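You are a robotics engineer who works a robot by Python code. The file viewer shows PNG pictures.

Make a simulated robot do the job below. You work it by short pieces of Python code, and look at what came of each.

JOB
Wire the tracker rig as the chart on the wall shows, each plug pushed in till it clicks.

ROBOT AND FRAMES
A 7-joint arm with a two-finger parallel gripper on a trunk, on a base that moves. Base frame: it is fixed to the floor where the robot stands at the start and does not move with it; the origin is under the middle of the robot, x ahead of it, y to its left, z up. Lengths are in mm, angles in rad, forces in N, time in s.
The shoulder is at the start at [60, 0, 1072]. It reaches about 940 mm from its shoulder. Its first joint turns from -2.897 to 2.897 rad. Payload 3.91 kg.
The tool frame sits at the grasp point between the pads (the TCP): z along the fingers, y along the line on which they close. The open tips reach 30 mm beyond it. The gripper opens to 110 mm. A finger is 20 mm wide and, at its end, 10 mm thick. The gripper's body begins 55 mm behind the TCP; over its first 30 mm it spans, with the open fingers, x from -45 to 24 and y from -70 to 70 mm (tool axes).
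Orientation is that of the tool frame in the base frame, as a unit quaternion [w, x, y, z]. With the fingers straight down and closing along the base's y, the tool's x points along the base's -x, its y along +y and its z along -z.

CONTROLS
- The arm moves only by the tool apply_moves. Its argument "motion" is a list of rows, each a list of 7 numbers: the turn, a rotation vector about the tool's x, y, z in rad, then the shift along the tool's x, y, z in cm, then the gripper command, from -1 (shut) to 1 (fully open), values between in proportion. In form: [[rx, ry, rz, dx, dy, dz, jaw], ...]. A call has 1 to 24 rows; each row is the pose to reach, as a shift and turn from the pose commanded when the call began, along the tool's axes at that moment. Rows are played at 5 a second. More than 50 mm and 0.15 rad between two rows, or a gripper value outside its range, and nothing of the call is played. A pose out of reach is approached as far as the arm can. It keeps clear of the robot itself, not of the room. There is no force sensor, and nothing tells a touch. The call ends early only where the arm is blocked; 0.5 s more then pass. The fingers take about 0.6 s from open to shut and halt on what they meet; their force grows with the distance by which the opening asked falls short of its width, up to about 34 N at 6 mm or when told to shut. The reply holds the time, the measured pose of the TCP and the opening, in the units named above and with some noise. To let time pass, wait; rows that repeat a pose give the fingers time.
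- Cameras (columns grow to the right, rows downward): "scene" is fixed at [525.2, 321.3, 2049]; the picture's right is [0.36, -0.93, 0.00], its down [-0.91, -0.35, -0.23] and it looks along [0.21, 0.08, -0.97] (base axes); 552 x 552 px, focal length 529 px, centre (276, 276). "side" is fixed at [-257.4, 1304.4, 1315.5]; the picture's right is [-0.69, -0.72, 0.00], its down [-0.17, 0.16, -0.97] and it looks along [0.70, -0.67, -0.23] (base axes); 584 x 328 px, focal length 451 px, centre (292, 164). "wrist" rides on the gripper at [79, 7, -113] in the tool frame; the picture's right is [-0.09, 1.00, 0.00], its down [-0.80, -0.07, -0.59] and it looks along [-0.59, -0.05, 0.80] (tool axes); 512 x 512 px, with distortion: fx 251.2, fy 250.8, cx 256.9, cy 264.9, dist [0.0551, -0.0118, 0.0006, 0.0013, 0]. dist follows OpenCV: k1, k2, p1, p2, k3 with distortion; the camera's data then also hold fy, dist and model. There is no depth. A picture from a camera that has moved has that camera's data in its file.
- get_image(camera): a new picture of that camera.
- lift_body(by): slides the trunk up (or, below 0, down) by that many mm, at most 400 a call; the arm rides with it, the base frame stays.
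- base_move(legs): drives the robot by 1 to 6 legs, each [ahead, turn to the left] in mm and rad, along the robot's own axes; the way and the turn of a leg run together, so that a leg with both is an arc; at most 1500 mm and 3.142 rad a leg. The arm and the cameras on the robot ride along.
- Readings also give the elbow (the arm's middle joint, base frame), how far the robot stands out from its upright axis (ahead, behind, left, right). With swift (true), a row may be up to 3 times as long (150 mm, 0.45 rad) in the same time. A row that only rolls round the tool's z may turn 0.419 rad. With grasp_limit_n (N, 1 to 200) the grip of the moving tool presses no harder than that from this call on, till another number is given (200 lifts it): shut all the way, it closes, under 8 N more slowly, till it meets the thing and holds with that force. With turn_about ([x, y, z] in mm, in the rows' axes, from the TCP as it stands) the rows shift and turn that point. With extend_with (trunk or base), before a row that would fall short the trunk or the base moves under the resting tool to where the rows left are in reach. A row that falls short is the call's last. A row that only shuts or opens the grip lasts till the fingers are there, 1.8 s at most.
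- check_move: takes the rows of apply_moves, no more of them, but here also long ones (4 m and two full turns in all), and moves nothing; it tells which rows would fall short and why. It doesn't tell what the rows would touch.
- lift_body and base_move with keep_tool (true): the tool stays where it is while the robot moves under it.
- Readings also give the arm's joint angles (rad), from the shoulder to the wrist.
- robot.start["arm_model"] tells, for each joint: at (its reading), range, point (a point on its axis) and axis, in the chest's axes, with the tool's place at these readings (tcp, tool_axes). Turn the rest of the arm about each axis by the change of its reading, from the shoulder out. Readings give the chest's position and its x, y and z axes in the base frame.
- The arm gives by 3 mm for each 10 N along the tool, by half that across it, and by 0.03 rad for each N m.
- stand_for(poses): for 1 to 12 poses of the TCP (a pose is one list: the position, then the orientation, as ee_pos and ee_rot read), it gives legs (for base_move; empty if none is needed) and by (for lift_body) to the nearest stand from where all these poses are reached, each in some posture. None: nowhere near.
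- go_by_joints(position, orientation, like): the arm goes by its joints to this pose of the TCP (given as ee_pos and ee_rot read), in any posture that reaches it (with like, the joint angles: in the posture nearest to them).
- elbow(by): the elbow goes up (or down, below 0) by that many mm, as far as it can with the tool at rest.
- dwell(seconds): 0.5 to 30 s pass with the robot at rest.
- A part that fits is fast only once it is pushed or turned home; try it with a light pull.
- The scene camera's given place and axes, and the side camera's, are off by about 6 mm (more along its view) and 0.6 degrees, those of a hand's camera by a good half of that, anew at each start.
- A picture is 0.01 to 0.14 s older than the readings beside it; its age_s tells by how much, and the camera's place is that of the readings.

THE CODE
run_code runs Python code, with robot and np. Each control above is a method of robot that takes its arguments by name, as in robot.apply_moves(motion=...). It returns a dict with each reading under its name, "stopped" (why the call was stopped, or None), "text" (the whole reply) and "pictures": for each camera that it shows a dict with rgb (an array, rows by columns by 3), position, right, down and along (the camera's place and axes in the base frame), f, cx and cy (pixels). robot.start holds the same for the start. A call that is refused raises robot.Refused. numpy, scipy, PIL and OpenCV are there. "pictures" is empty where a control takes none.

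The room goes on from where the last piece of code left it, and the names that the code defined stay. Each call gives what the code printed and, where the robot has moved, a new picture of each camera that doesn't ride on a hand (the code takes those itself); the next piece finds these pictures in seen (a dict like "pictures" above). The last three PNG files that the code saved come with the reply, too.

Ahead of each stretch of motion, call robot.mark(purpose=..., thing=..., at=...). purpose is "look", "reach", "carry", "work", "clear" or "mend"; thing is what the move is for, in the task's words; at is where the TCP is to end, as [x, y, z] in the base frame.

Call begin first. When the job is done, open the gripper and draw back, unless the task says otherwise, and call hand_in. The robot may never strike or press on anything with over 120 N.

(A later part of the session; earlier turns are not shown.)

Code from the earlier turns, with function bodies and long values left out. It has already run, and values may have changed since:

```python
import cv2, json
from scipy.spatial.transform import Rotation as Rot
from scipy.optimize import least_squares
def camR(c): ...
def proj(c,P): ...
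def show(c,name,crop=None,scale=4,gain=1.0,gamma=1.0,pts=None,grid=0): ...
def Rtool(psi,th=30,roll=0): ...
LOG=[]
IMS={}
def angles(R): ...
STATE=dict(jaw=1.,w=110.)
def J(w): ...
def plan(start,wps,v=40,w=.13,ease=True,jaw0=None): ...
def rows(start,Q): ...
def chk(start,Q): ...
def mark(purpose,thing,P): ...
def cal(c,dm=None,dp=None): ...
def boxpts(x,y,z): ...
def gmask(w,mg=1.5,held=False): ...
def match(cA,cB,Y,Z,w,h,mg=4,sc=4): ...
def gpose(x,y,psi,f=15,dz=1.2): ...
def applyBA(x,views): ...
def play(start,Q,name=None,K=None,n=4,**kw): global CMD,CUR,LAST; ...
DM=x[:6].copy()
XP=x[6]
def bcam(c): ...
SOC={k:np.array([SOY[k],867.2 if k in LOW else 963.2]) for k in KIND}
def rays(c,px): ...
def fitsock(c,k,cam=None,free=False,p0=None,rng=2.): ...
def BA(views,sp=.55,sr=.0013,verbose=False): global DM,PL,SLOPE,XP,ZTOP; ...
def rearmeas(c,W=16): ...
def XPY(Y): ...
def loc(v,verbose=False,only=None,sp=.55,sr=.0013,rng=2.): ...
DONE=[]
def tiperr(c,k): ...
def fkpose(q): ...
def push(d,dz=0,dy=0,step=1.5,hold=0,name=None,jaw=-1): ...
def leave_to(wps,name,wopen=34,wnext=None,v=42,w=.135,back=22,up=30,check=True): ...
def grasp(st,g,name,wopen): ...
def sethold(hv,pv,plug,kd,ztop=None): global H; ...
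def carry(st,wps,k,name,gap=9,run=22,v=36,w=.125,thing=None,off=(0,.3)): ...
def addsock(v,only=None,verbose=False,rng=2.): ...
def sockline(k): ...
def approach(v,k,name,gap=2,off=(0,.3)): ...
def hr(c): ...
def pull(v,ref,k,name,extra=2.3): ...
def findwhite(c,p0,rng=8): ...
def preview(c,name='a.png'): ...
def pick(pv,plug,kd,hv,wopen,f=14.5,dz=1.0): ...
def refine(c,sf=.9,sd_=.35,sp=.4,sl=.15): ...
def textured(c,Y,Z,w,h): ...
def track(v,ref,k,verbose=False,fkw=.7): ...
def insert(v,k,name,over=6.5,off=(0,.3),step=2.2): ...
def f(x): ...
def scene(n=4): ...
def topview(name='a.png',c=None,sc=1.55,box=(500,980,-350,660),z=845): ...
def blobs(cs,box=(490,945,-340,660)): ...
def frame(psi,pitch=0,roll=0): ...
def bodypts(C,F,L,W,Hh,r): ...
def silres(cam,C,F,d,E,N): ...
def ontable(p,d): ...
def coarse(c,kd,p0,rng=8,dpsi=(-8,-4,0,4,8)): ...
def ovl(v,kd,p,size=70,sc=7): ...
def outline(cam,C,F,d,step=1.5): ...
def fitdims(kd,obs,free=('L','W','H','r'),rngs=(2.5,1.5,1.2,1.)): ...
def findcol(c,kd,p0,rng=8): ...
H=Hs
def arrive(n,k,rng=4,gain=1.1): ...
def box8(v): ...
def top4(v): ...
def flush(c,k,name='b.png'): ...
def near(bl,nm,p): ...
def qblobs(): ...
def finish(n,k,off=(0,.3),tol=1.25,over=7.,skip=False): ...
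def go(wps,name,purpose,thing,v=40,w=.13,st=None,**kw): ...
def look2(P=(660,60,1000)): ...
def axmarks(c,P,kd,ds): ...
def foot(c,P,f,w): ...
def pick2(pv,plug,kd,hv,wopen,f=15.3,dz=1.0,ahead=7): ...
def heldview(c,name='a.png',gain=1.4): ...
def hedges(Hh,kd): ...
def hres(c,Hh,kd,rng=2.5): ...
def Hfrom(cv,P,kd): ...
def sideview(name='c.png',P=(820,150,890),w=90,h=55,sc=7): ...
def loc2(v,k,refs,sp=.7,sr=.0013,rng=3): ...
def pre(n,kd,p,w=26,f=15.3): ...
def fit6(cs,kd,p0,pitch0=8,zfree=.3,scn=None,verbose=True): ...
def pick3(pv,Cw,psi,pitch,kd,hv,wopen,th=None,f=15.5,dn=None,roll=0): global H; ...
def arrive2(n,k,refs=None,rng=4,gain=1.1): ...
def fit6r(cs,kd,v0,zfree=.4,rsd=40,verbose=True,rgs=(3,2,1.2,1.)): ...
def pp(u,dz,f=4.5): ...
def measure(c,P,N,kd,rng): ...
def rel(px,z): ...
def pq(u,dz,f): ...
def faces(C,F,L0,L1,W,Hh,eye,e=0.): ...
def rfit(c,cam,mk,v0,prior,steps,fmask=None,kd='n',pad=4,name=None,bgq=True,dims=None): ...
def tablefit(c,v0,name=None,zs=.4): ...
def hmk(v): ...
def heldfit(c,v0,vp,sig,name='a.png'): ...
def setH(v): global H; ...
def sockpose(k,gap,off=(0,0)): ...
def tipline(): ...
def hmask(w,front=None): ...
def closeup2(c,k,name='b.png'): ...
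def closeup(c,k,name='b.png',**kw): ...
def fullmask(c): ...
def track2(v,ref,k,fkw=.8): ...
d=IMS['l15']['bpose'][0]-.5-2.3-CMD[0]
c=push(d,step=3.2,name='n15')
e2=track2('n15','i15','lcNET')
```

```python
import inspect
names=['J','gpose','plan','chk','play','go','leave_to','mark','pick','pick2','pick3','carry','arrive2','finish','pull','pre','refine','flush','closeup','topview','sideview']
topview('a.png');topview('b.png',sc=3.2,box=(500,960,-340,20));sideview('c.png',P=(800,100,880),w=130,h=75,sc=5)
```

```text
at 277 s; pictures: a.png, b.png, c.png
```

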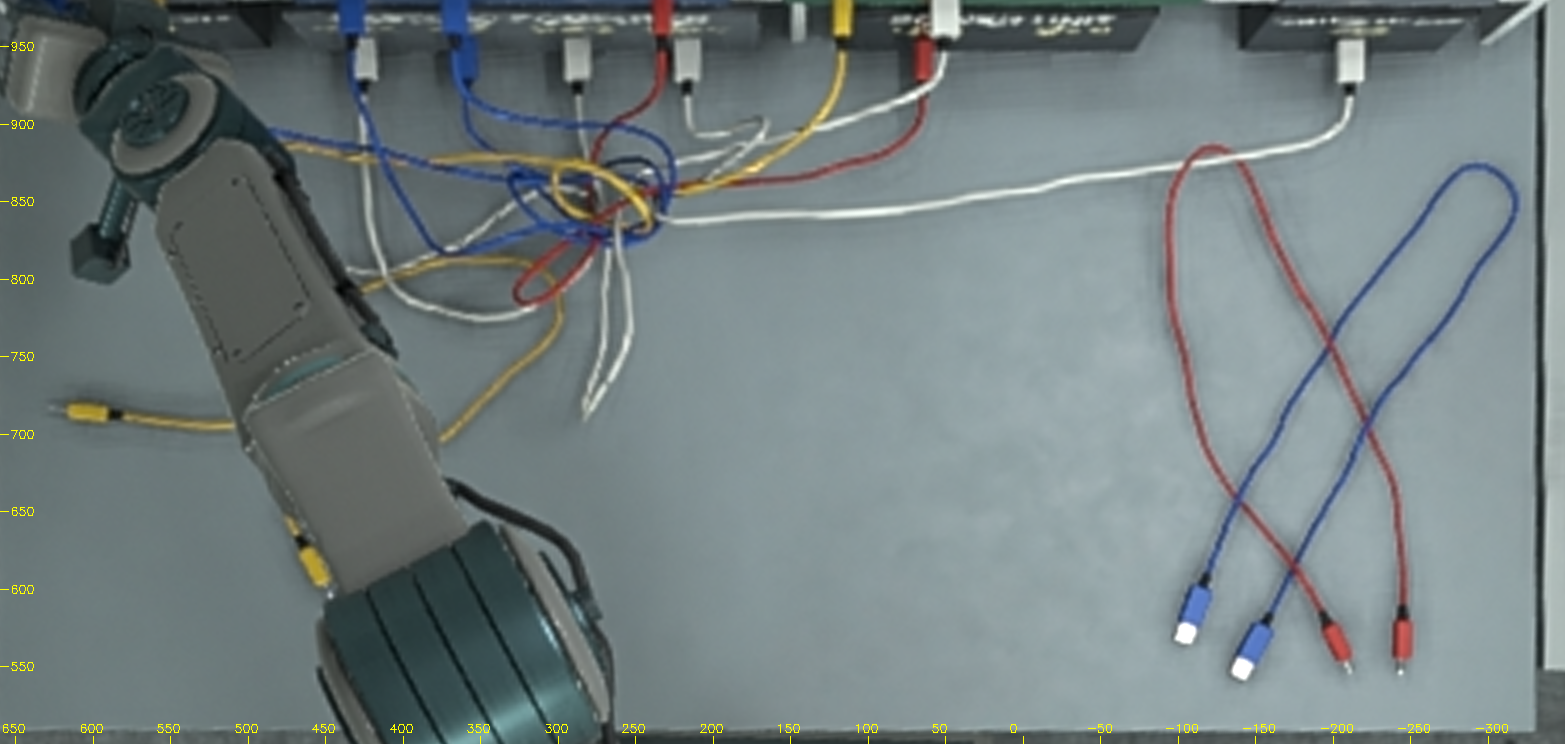

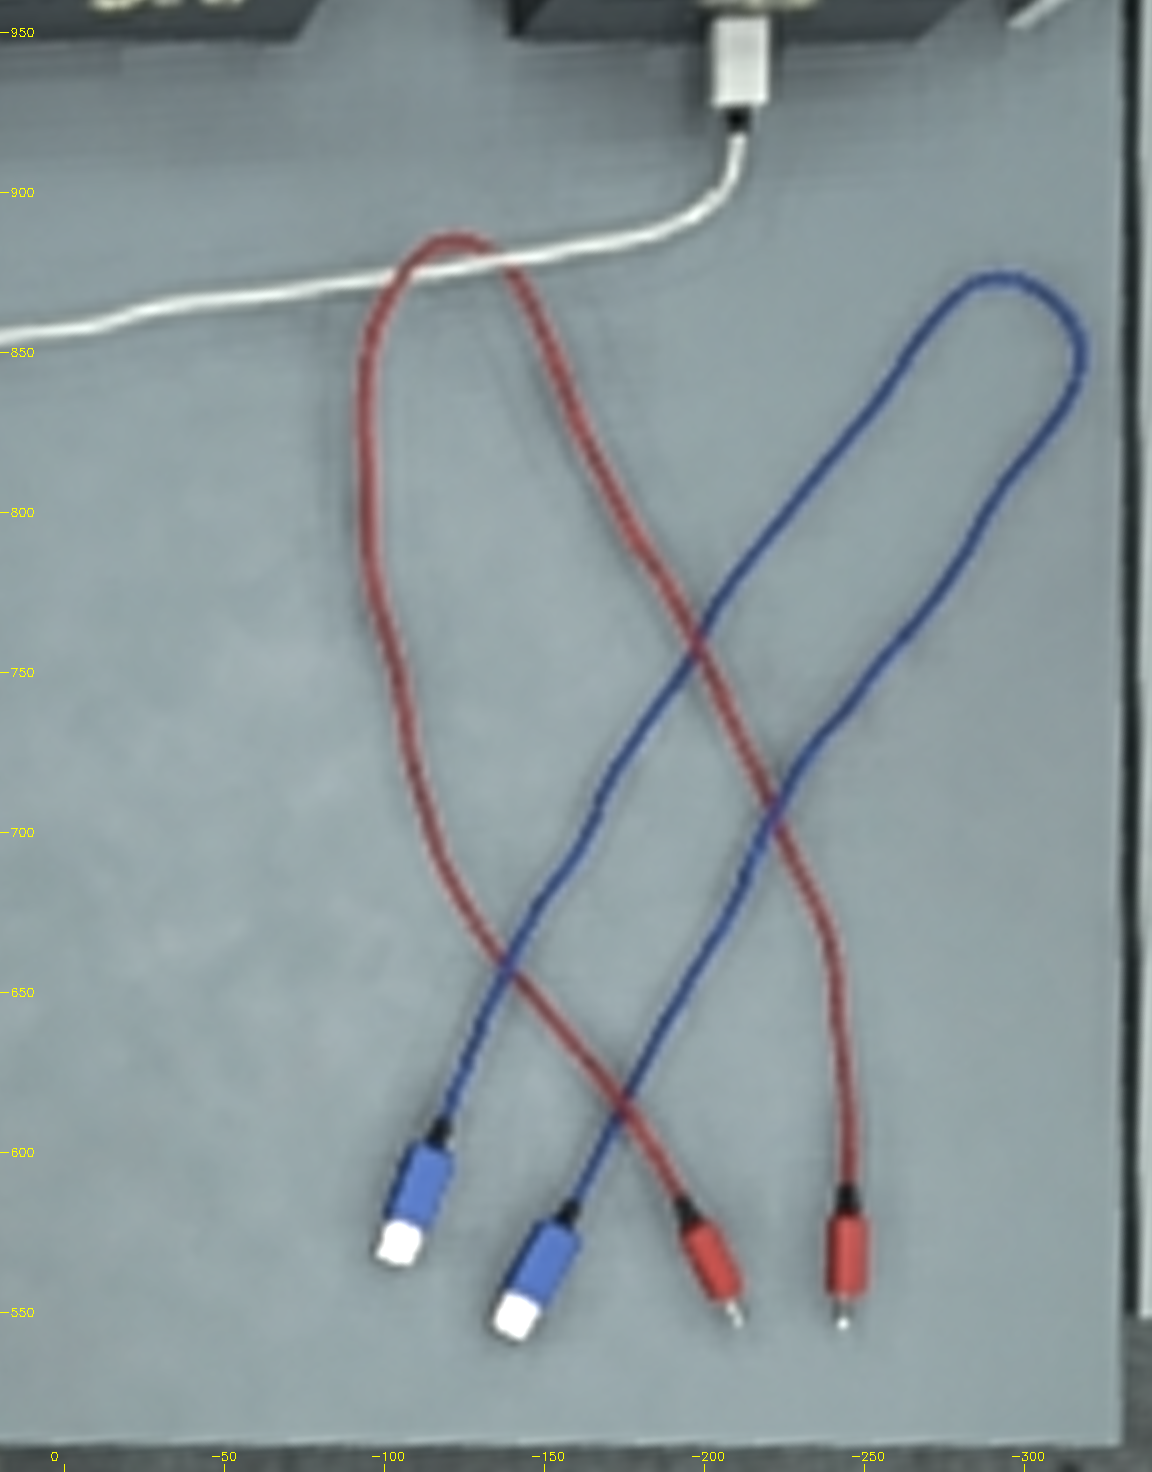

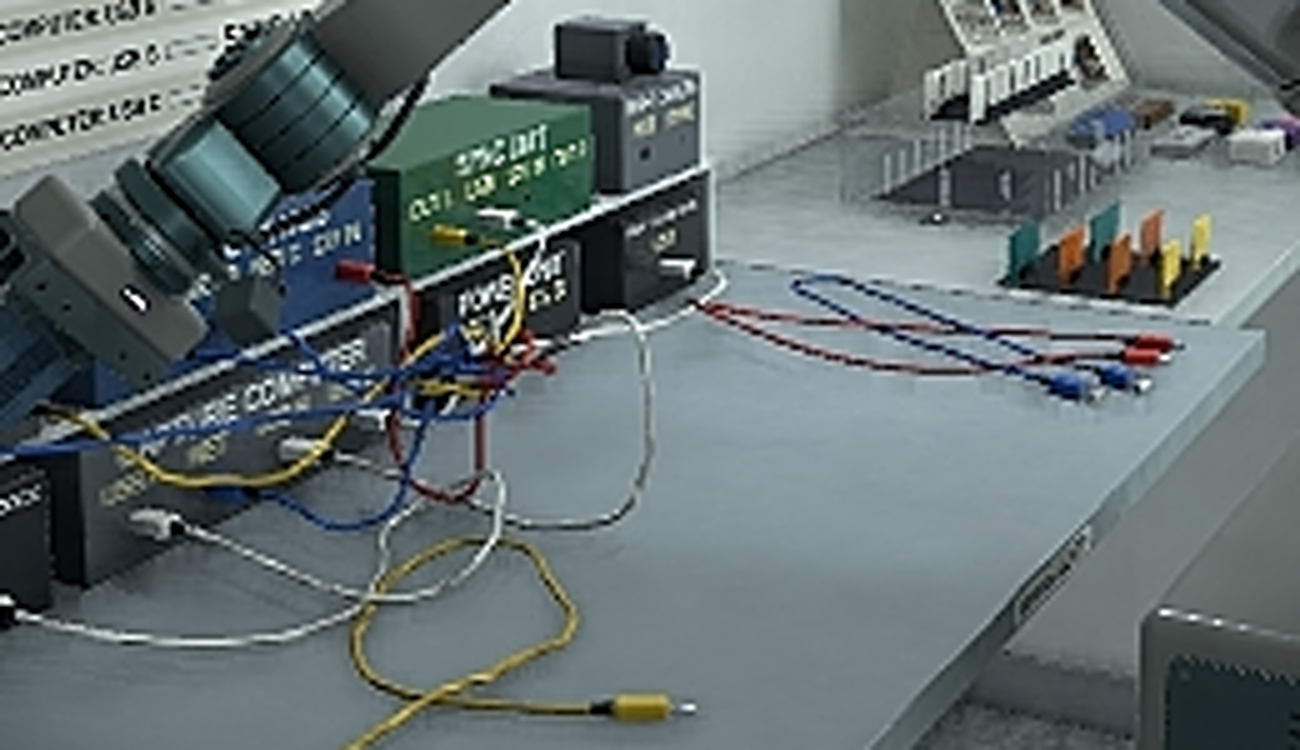

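```python
for l in LOG:
    if abs(l[4][3])>60 or l[4][1]<-100: print(np.round(l[4],0),np.round(l[5],2))
print(robot.start['arm_model'])
st=CMD.copy()
for psi in (160,-200):
    g=gpose(589.6,-111.4,psi,f=15.3,dz=45)
    W=[st+[-8,-27,30,0,0,0],[840,480,1080,psi*.1,30,10],[640,150,1050,psi*.6,30,0],g+[0,10,60,0,0,0],g,gpose(589.6,-111.4,psi,f=15.3,dz=1)]
    Q=plan(st,W,v=48,w=.145);print(psi,len(Q),chk(st,Q))
```

```text
[877.  36. 911.  87.  30.   0.] [ 0.95  1.32  1.24  1.28 -0.69  1.23 -1.44]
[876.  37. 873.  88.  30.   0.] [ 0.94  1.37  1.22  1.28 -0.73  1.19 -1.46]
[ 905. -204.  896.    0.   30.    0.] [ 1.03  1.12  0.78  1.25 -0.63  0.58 -0.3 ]
[ 911. -204.  896.   -0.   30.    0.] [ 1.    1.13  0.77  1.22 -0.63  0.59 -0.29]
[ 927. -204.  896.   -0.   30.    0.] [ 0.97  1.15  0.77  1.15 -0.62  0.64 -0.3 ]
[ 917. -204.  896.   -0.   30.    0.] [ 1.    1.15  0.8   1.18 -0.68  0.62 -0.27]
[832.  38. 912.  87.  30.   0.] [ 1.06  1.27  1.26  1.49 -0.7   1.15 -1.39]
[832.  39. 873.  88.  30.   0.] [ 1.05  1.33  1.21  1.48 -0.73  1.11 -1.43]
[696. 563. 912. 123.  30.   0.] [ 0.06  1.1   1.08  1.62 -0.52  0.82 -1.16]
[694. 563. 873. 124.  30.   0.] [ 0.05  1.16  1.03  1.62 -0.56  0.78 -1.19]
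[671. 497. 912. 110.  30.   0.] [ 0.21  0.92  1.    1.93 -0.42  0.55 -1.06]
[671. 495. 873. 112.  30.   0.] [ 0.19  0.98  0.95  1.92 -0.47  0.51 -1.09]
[705. 143. 915. -97.   0.   0.] [-0.58  0.58 -0.77  2.12  0.65  0.69  1.04]
[705. 143. 872. -95.   0.   0.] [-0.48  0.66 -0.65  2.13  0.74  0.58  0.93]
[ 615.   -5.  945. -125.    0.    0.] [-0.36  0.49 -0.99  2.26  0.66  0.7   1.07]
[ 595.  -55. 1005. -130.    0.    0.] [-0.36  0.41 -1.15  2.18  0.51  0.85  1.14]
[ 570.  -55. 1135. -130.    0.    0.] [-0.99  0.19 -1.79  2.04  0.21  1.15  1.37]
[ 612.  -20. 1196. -130.    0.    0.] [-1.04  0.25 -1.77  1.85  0.25  1.35  1.47]
[ 695.  410.  890. -120.    0.    0.] [-1.35  0.98 -1.13  1.94  1.09  1.01  1.76]
[ 738.   85.  975. -135.    8.    0.] [-0.76  0.9  -1.29  1.9   0.82  1.14  1.48]
[ 700.    0.  912. -147.   30.    0.] [-0.59  1.2  -1.28  1.8   0.7   1.21  1.66]
[ 700.    1.  873. -147.   30.    0.] [-0.57  1.26 -1.22  1.8   0.75  1.17  1.67]
[ 776.  -23.  912. -118.   30.    0.] [-0.52  1.1  -1.11  1.67  0.52  0.96  1.42]
[ 775.  -23.  873. -117.   30.    0.] [-0.5   1.17 -1.07  1.67  0.56  0.9   1.42]
[818. -17. 912. -89.  30.   0.] [-0.49  0.99 -0.96  1.7   0.42  0.65  1.06]
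[818. -14. 872. -90.  37.   0.] [-0.57  1.14 -1.01  1.72  0.42  0.58  1.19]
[ 683.   79.  912. -142.   30.    0.] [-0.78  1.03 -1.16  1.94  0.55  1.1   1.82]
[ 684.   78.  873. -142.   30.    0.] [-0.73  1.1  -1.09  1.92  0.61  1.04  1.83]
[ 628.  -10.  905. -135.   30.    0.] [-0.62  0.97 -1.15  2.11  0.52  0.82  1.54]
[590. 230. 914. 161.  30.   0.] [-0.08  0.49 -0.    2.19  0.24  0.96 -2.94]
[594. 241. 898. 160.  30.   0.] [ 0.07  0.55  0.21  2.18  0.15  0.9  -2.79]
[598. 245. 898. 155.  30.   0.] [ 0.1   0.55  0.22  2.18  0.18  0.89 -2.76]
[592. 236. 874. 154.  30.   0.] [ 0.1   0.6   0.19  2.2   0.21  0.82 -2.79]
[616. 307. 874. 133.  30.   0.] [ 0.04  0.61  0.25  2.18  0.46  0.71 -2.55]
[634. 230. 908. 139.  30.   0.] [ 0.15  0.55  0.17  2.12  0.32  0.91 -2.67]
[639. 268. 873. 128.  30.   0.] [ 0.11  0.62  0.19  2.14  0.47  0.76 -2.59]
[639. 267. 873. 128.  30.   0.] [ 0.1   0.62  0.18  2.15  0.46  0.75 -2.58]
[623. 307. 910. 127.  30.   0.] [-0.08  0.5   0.08  2.2   0.6   0.81 -2.58]
[619. 302. 875. 129.  30. -13.] [ 0.19  0.57  0.31  2.31  0.79  0.56 -2.96]
[690. 510. 945. 105.  30.   4.] [-0.36  0.62  0.21  1.83  0.62  0.74 -1.77]
{'at': [0.30526, 0.10297, 0.11292, 1.78076, -0.01239, 1.25838, -0.18867], 'range': [[-2.86234, 2.86234], [-1.46608, 2.05949], [-2.56563, 2.56563], [0.03491, 2.56563], [-2.86234, 2.86234], [-2.00713, 2.00713], [-3.00197, 3.00197]], 'point': [[60.0, 0.0, -159.9], [60.0, -0.1, 0.1], [71.1, -3.6, 113.5], [134.1, -19.0, 374.2], [250.1, -41.6, 375.8], [472.6, -84.2, 302.7], [472.6, -84.2, 232.7]], 'axis': [[0.0, 0.0001, -1.0], [0.3006, 0.9538, 0.0001], [0.0979, -0.0309, 0.9947], [0.1917, 0.9814, 0.0116], [0.9347, -0.1789, -0.3071], [0.188, 0.9822, -0.0002], [0.0002, -0.0002, -1.0]], 'slides': [False, False, False, False, False, False, False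], 'tcp': [472.6, -84.3, 97.7], 'tool_axes': [[-1.0, 0.0004, -0.0002], [0.0004, 1.0, -0.0002], [0.0002, -0.0002, -1.0]]}
160 25 every row is in reach
-200 30 every row is in reach
at 277 s; pictures: scene, side
```

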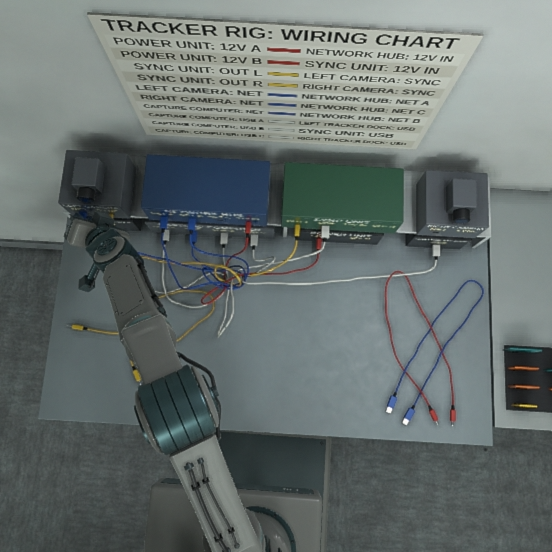

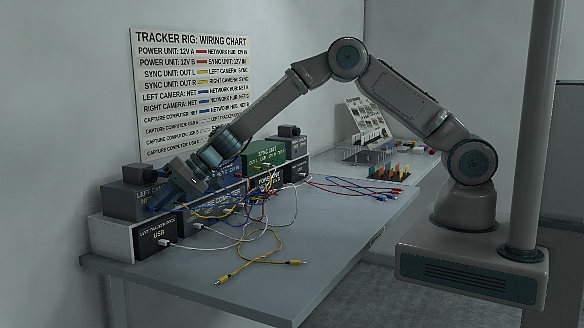

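```python
bl=blobs(scene());p=near(bl,'blue',np.array([589.6,-111.4,160]));print(p)
st=CMD.copy();jo=J(26)
g=gpose(*p,f=15.3,dz=40)
a=st+[-2,-6,7,0,0,0]
W=[np.r_[st+[-12,-30,36,0,0,0],jo],[850,505,1070,8,30,18,jo],[690,300,1070,62,30,0,jo],[612,-40,1000,138,30,0,jo],np.r_[g+[8,-1,35,-1,0,0],jo],np.r_[g,jo]]
Q=np.vstack([np.r_[a,jo],plan(a,W,v=47,w=.14,jaw0=jo)]);t=chk(st,Q);print(t,len(Q))
if t=='every row is in reach':
    mark('clear',STATE['thing'],a)
    robot.apply_moves(motion=rows(st,[np.r_[st,jo]]));STATE['jaw']=jo
    STATE.update(next='blue plug',sock=None);mark('reach','blue plug',g)
    c=play(st,Q,'p16');print(LAST['elbow'])
    H=dict(kd='n')
    P=pre(16,'n',p,25);print(P)
    topview('c.png')
```

```text
red [936.8  64.4] axis 176 area 191
red [714.1 603. ] axis 84 area 185
red [615.2 457. ] axis 29 area 216
red [ 567.9 -244.6] axis 178 area 280
red [ 566.1 -202.1] axis 27 area 276
yel [714.2 603. ] axis 84 area 227
yel [615.1 456.9] axis 28 area 250
blue [936.3 360.9] axis 167 area 275
blue [864.9 320.4] axis 79 area 152
blue [ 589.7 -111.5] axis 159 area 343
blue [ 565.7 -149.8] axis 151 area 338
white [ 934.9 -211.5] axis 102 area 165
[ 589.67 -111.5   158.82]
every row is in reach 26
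t 283.5 n 26 cmd [ 603.94 -117.03  911.8   158.82   30.      0.  ] err [-1.35 -0.35  0.51  0.06  0.26 -0.07] w 25.8 q [ 1.12  0.82  0.66  1.75 -0.55  1.32 -2.98] trunk 93.0
[438.7, 43.0, 1308.1]
loc [] dp [0. 0. 0. 0. 0. 0.] res [] pose [ 602.59 -117.38  912.31  158.88   30.26   -0.07]
n plug [ 588.8  -111.52  158.82] rms 0.41 n 53
[ 588.8  -111.52  158.82]
at 284 s; pictures: scene, side, a.png, b.png, c.png
```

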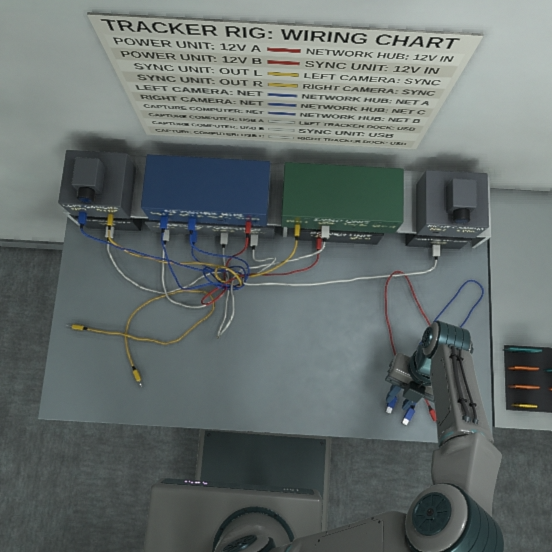

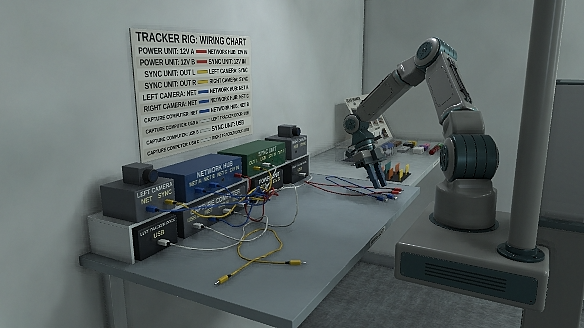

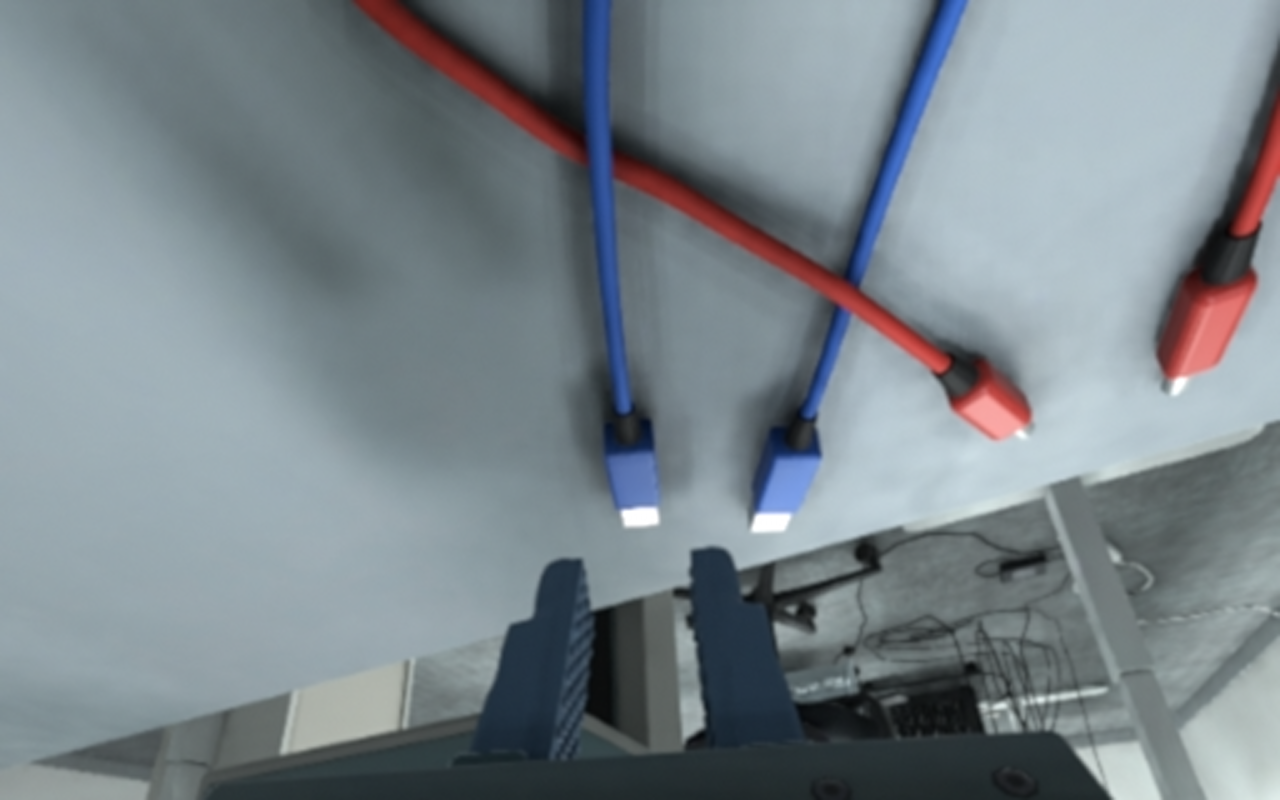

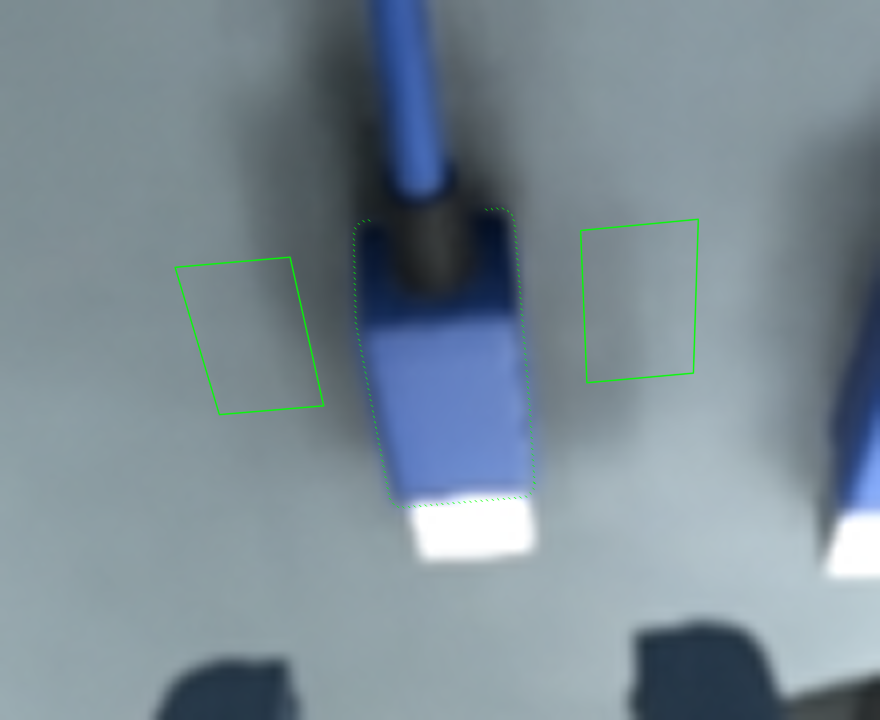

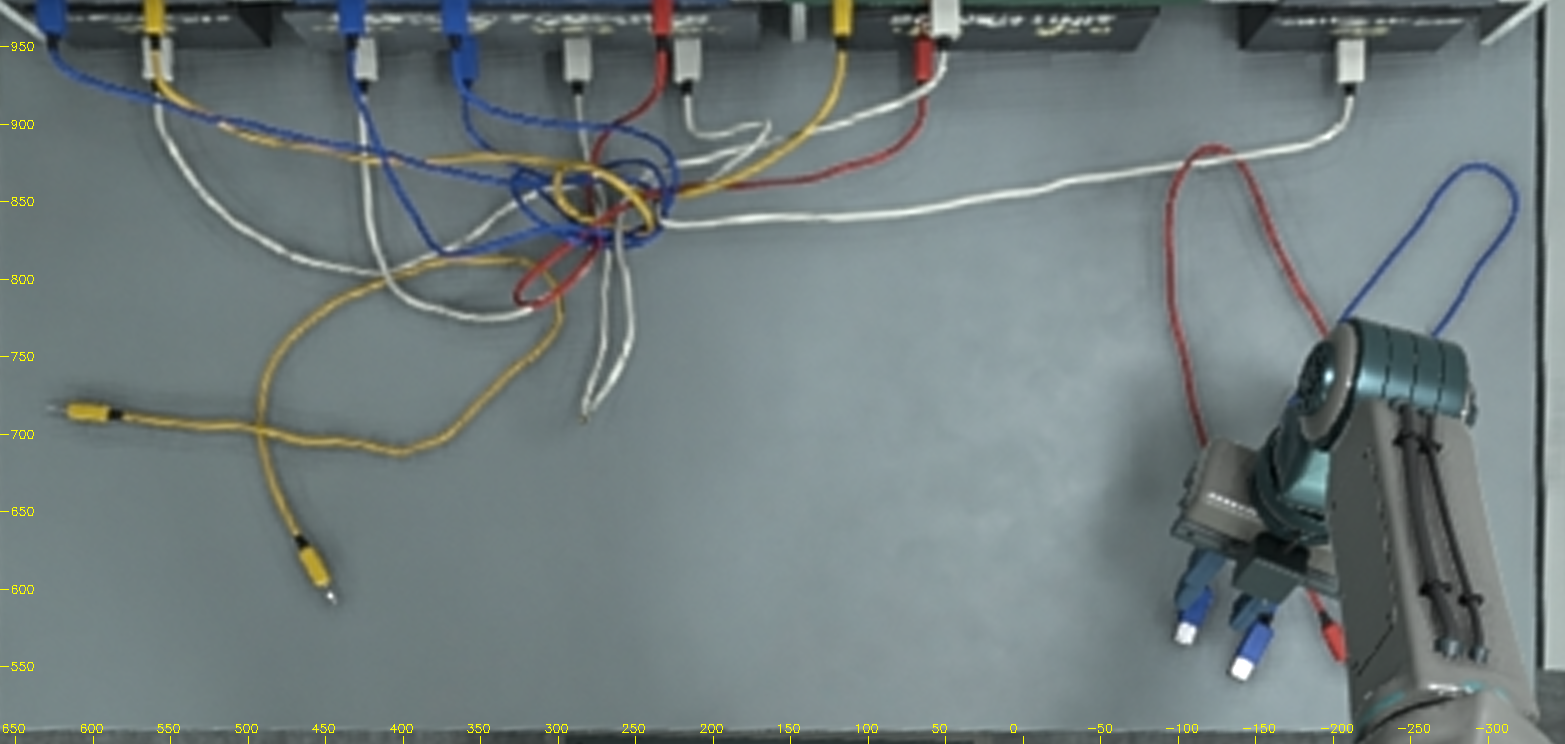

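```python
g=gpose(*P,f=15.3,dz=1.);print(chk(IMS['p16']['bpose'],[np.r_[g,J(25)]]))
c=pick('p16',P,'n','h16',25,f=15.3)
show(c,'a.png',(0,0,512,330),2.5,gain=1.1)
```

```text
every row is in reach
t 285.5 n 7 cmd [ 603.06 -117.05  872.8   158.82   30.      0.  ] err [ 1.33 -0.62 -1.91  0.01 -0.24  0.08] w 12.7 q [ 1.15  0.92  0.69  1.76 -0.65  1.28 -2.91] trunk 93.0
pose [ 603.95 -117.72  871.11  158.83   29.75    0.09] fwd 16.37 down 24.51
res-ref {'fr': -0.8, 'rl': 0.75, 'l': 0.7, 'r': -0.1}
at 286 s; pictures: scene, side, a.png
```

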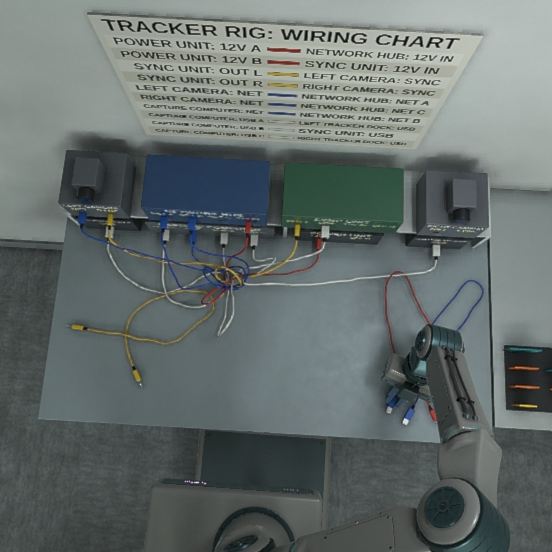

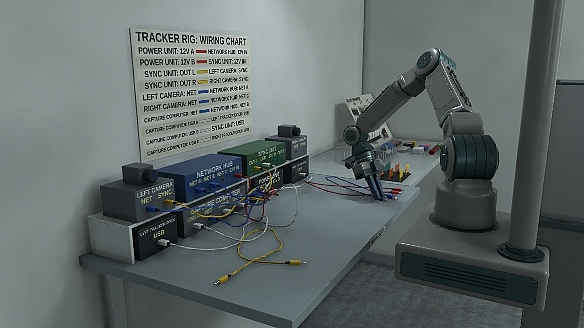

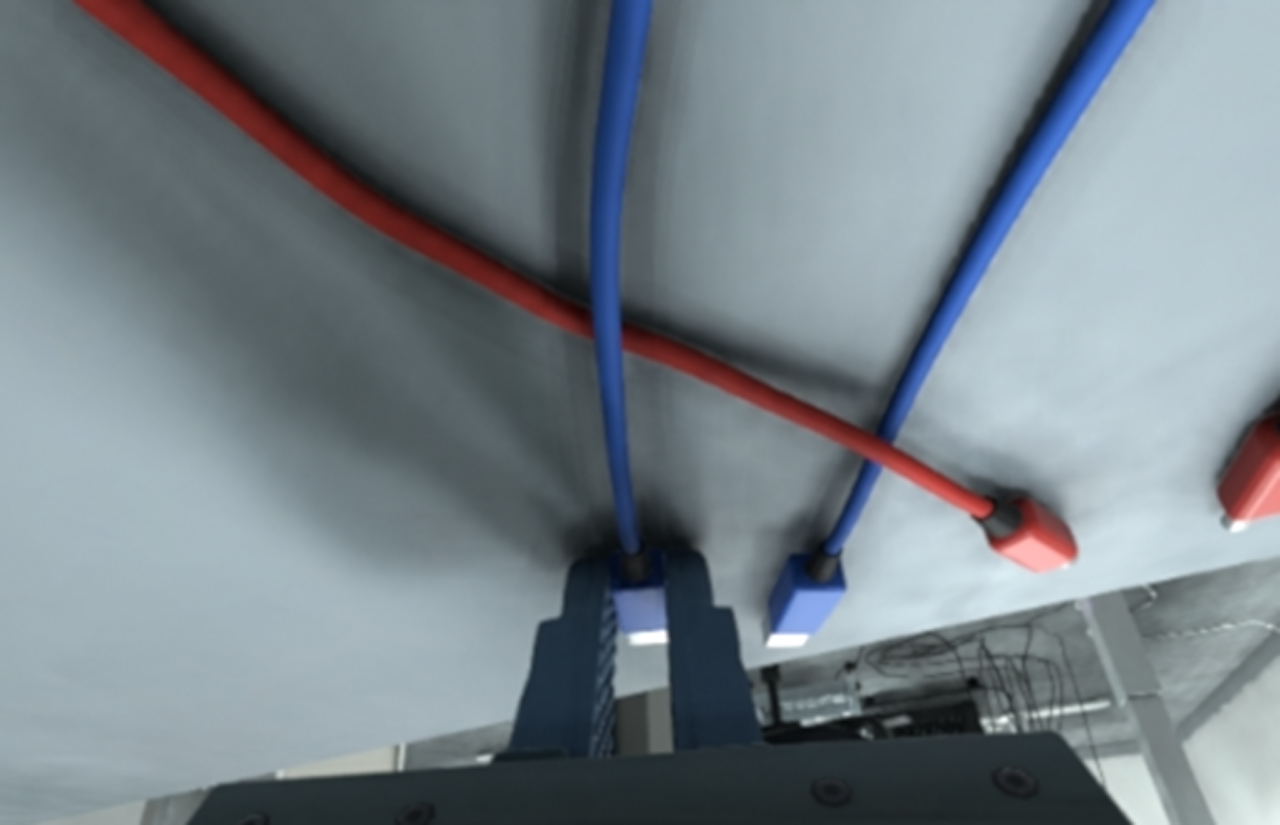

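```python
refine(c,sd_=.7,sp=.5);heldview(c,'a.png');print(H, sockpose('hubC',12))
print([k for k in IMS if k[0] in 'ijln'][-24:])
sideview('b.png',P=(880,280,930),w=60,h=45,sc=10)
topview('c.png',sc=4,box=(700,990,120,460),z=950)
```

```text
refine fwd,up,pitch,lat [-0.17 -0.28 -0.47 -0.04]
hold {'fr': -0.2, 'rl': 1.15, 'l': 0.6, 'r': -0.1}
{'C': array([-1.76, -0.04, 29.56]), 'ax': array([-0.86,  0.  ,  0.5 ]), 'tip': 24.35, 'kd': 'n'} [895.1  285.22 988.9   -0.07  30.22   0.  ]
['i9', 'j9', 'l9', 'n9', 'i10', 'j10', 'l10', 'n10', 'i11', 'j11', 'l11', 'n11', 'i12', 'j12', 'l12', 'n12', 'i14', 'j14', 'l14', 'n14', 'i15', 'j15', 'l15', 'n15']
at 286 s; pictures: a.png, b.png, c.png
```

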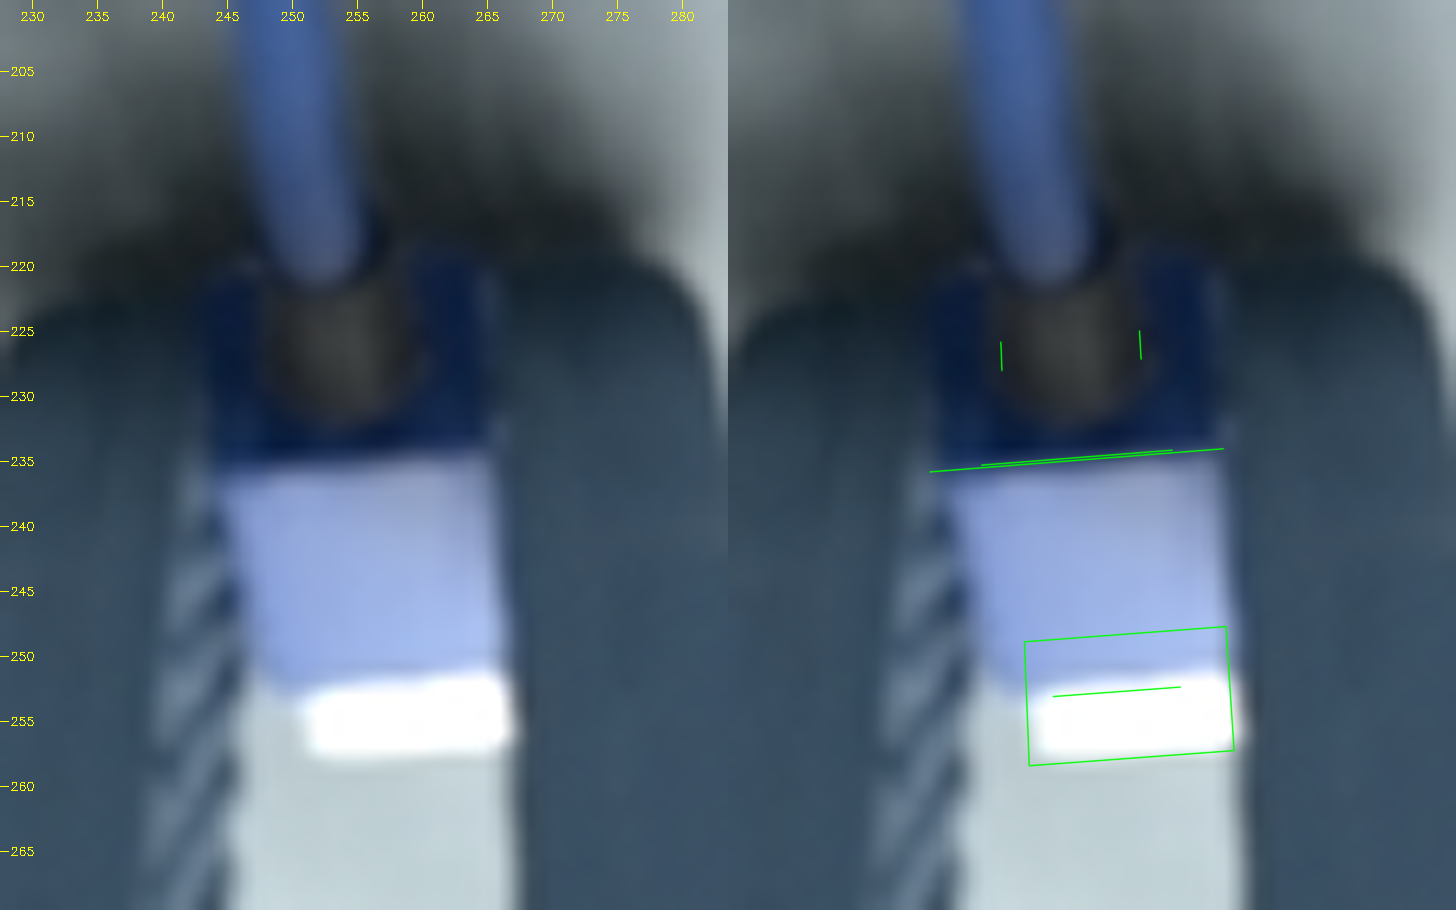

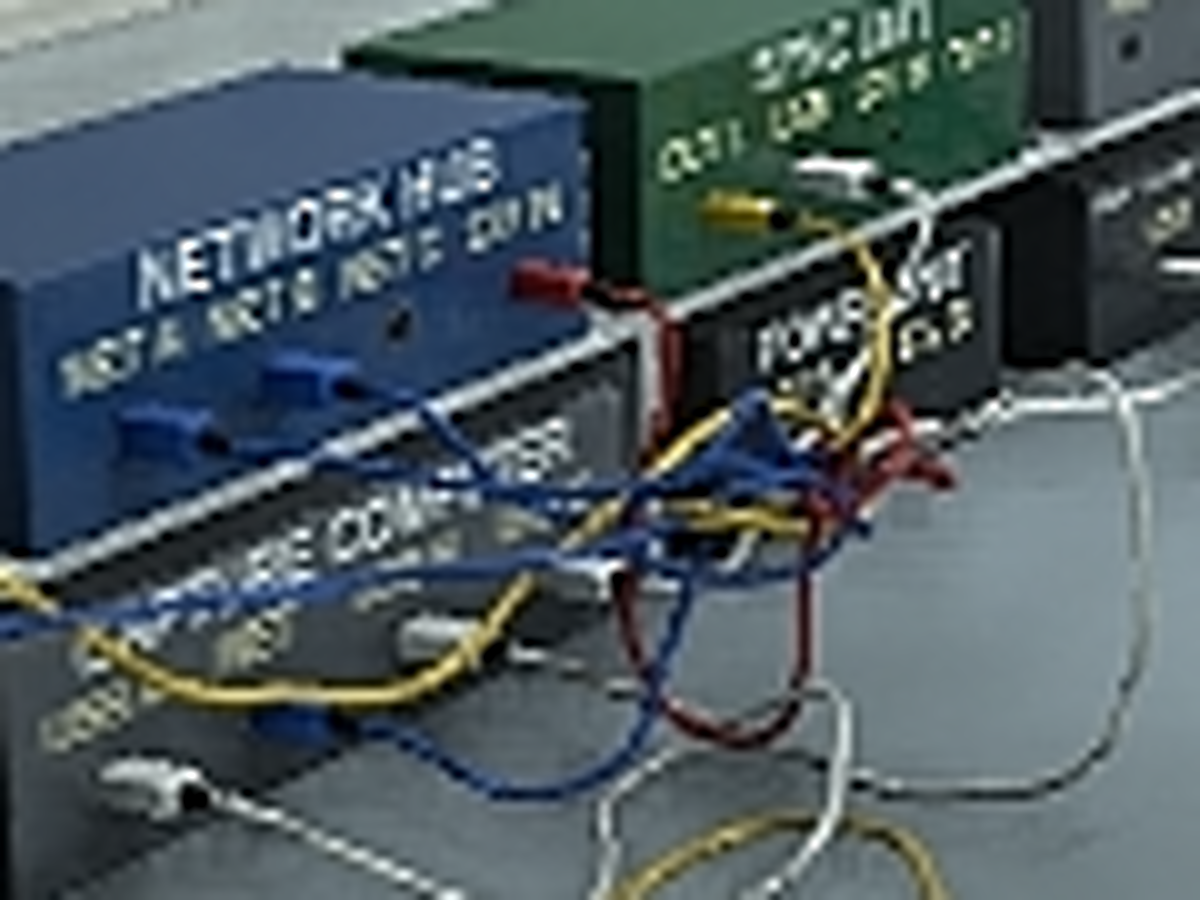

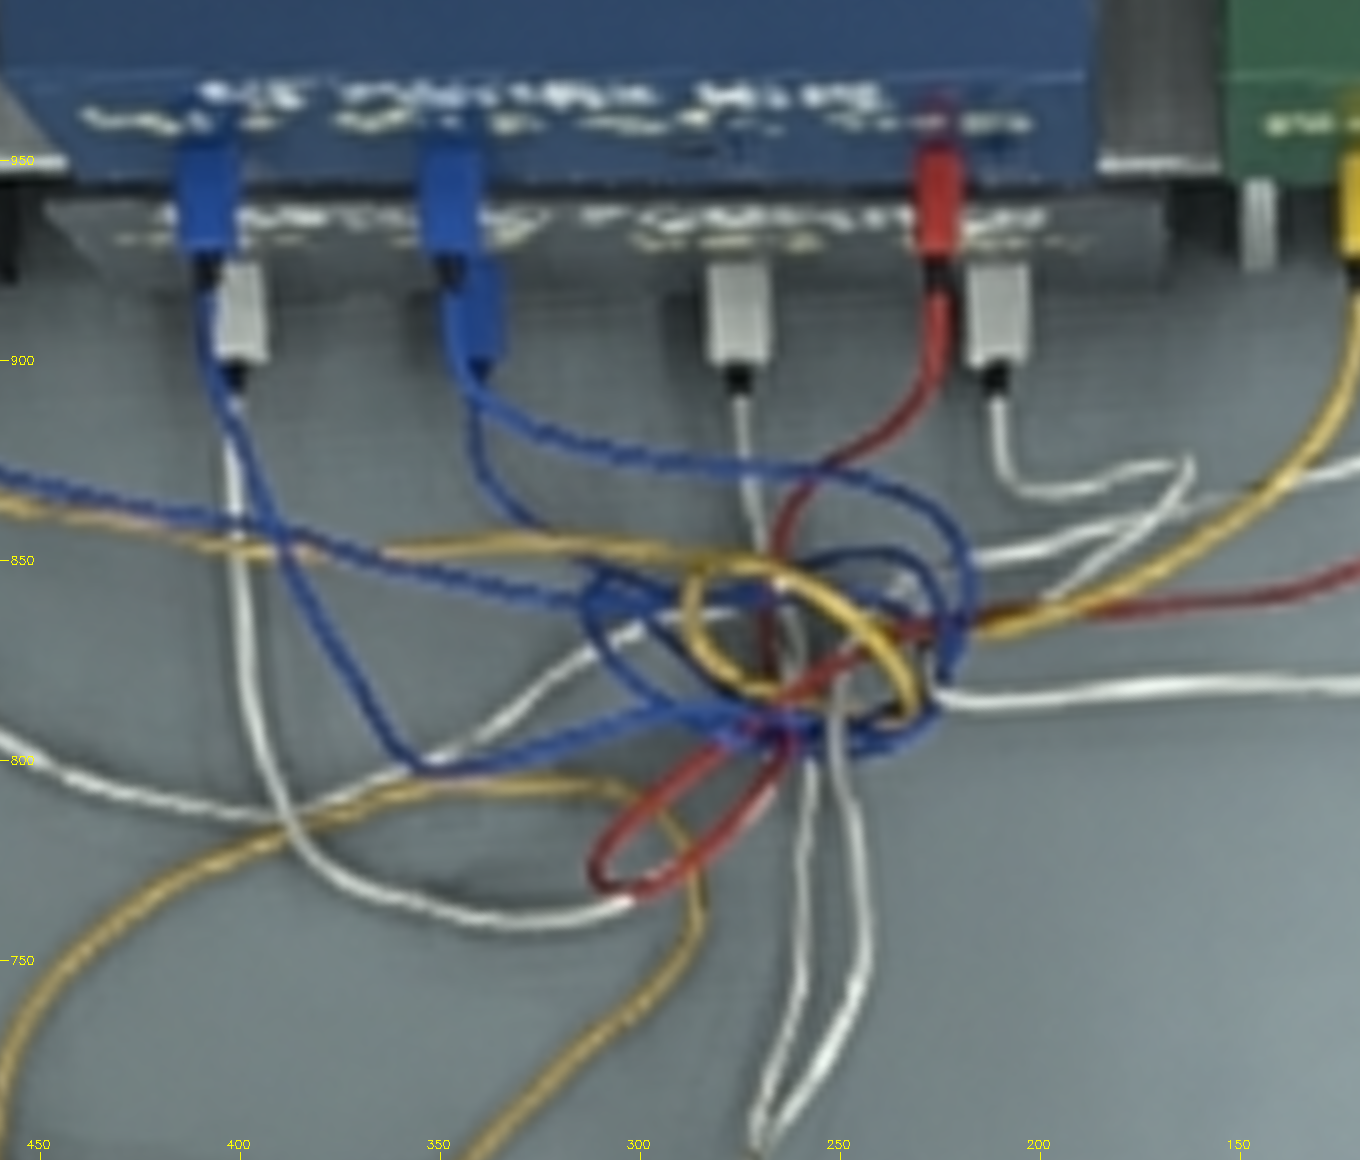

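```python
st=IMS['h16']['bpose'].copy()
W=[st+[-2,1,28,-1,0,0],[545,-40,925,138,30,0],[560,150,985,98,30,0],[700,290,1080,40,30,0],[835,287,1050,3,30,0]]
c=carry(st,W,'hubC','i16',gap=12,run=18,thing='blue plug to NETWORK HUB NET C')
if c is not None:
    e=arrive2(16,'hubC',refs=['i11','i14','i6']);topview('c.png')
```

```text
t 292.1 n 29 cmd [895.1  285.22 989.2   -0.07  30.22   0.  ] err [ 1.29 -1.65  0.8   0.14 -0.11  0.35] w 12.7 q [-0.12  0.56  0.16  1.75 -0.54  0.37  0.68] trunk 93.0
elbow [438.7, 350.3, 1372.8]
hold {'fr': -0.0, 'rl': -1.35, 'l': 0.1, 'r': 0.1}
loc [] dp [0. 0. 0. 0. 0. 0.] res [] pose [896.39 283.57 990.     0.07  30.11   0.35]
i11 5 median shift [-0.55 -1.01] []
i14 3 median shift [-0.92 -1.1 ] []
i6 6 median shift [-0.47 -1.23] []
loc2 n 14 dp [ 0.36  0.71  1.03 -0.77 -0.11 -0.  ] rms 0.37 pose [896.75 284.28 991.03   0.07  30.12   0.31]
tip-socket [-10.4   -0.71   2.06] yaw,pitch [ 0.07 -0.1 ] roll 0.31
at 292 s; pictures: scene, side, b.png, a.png, c.png
```

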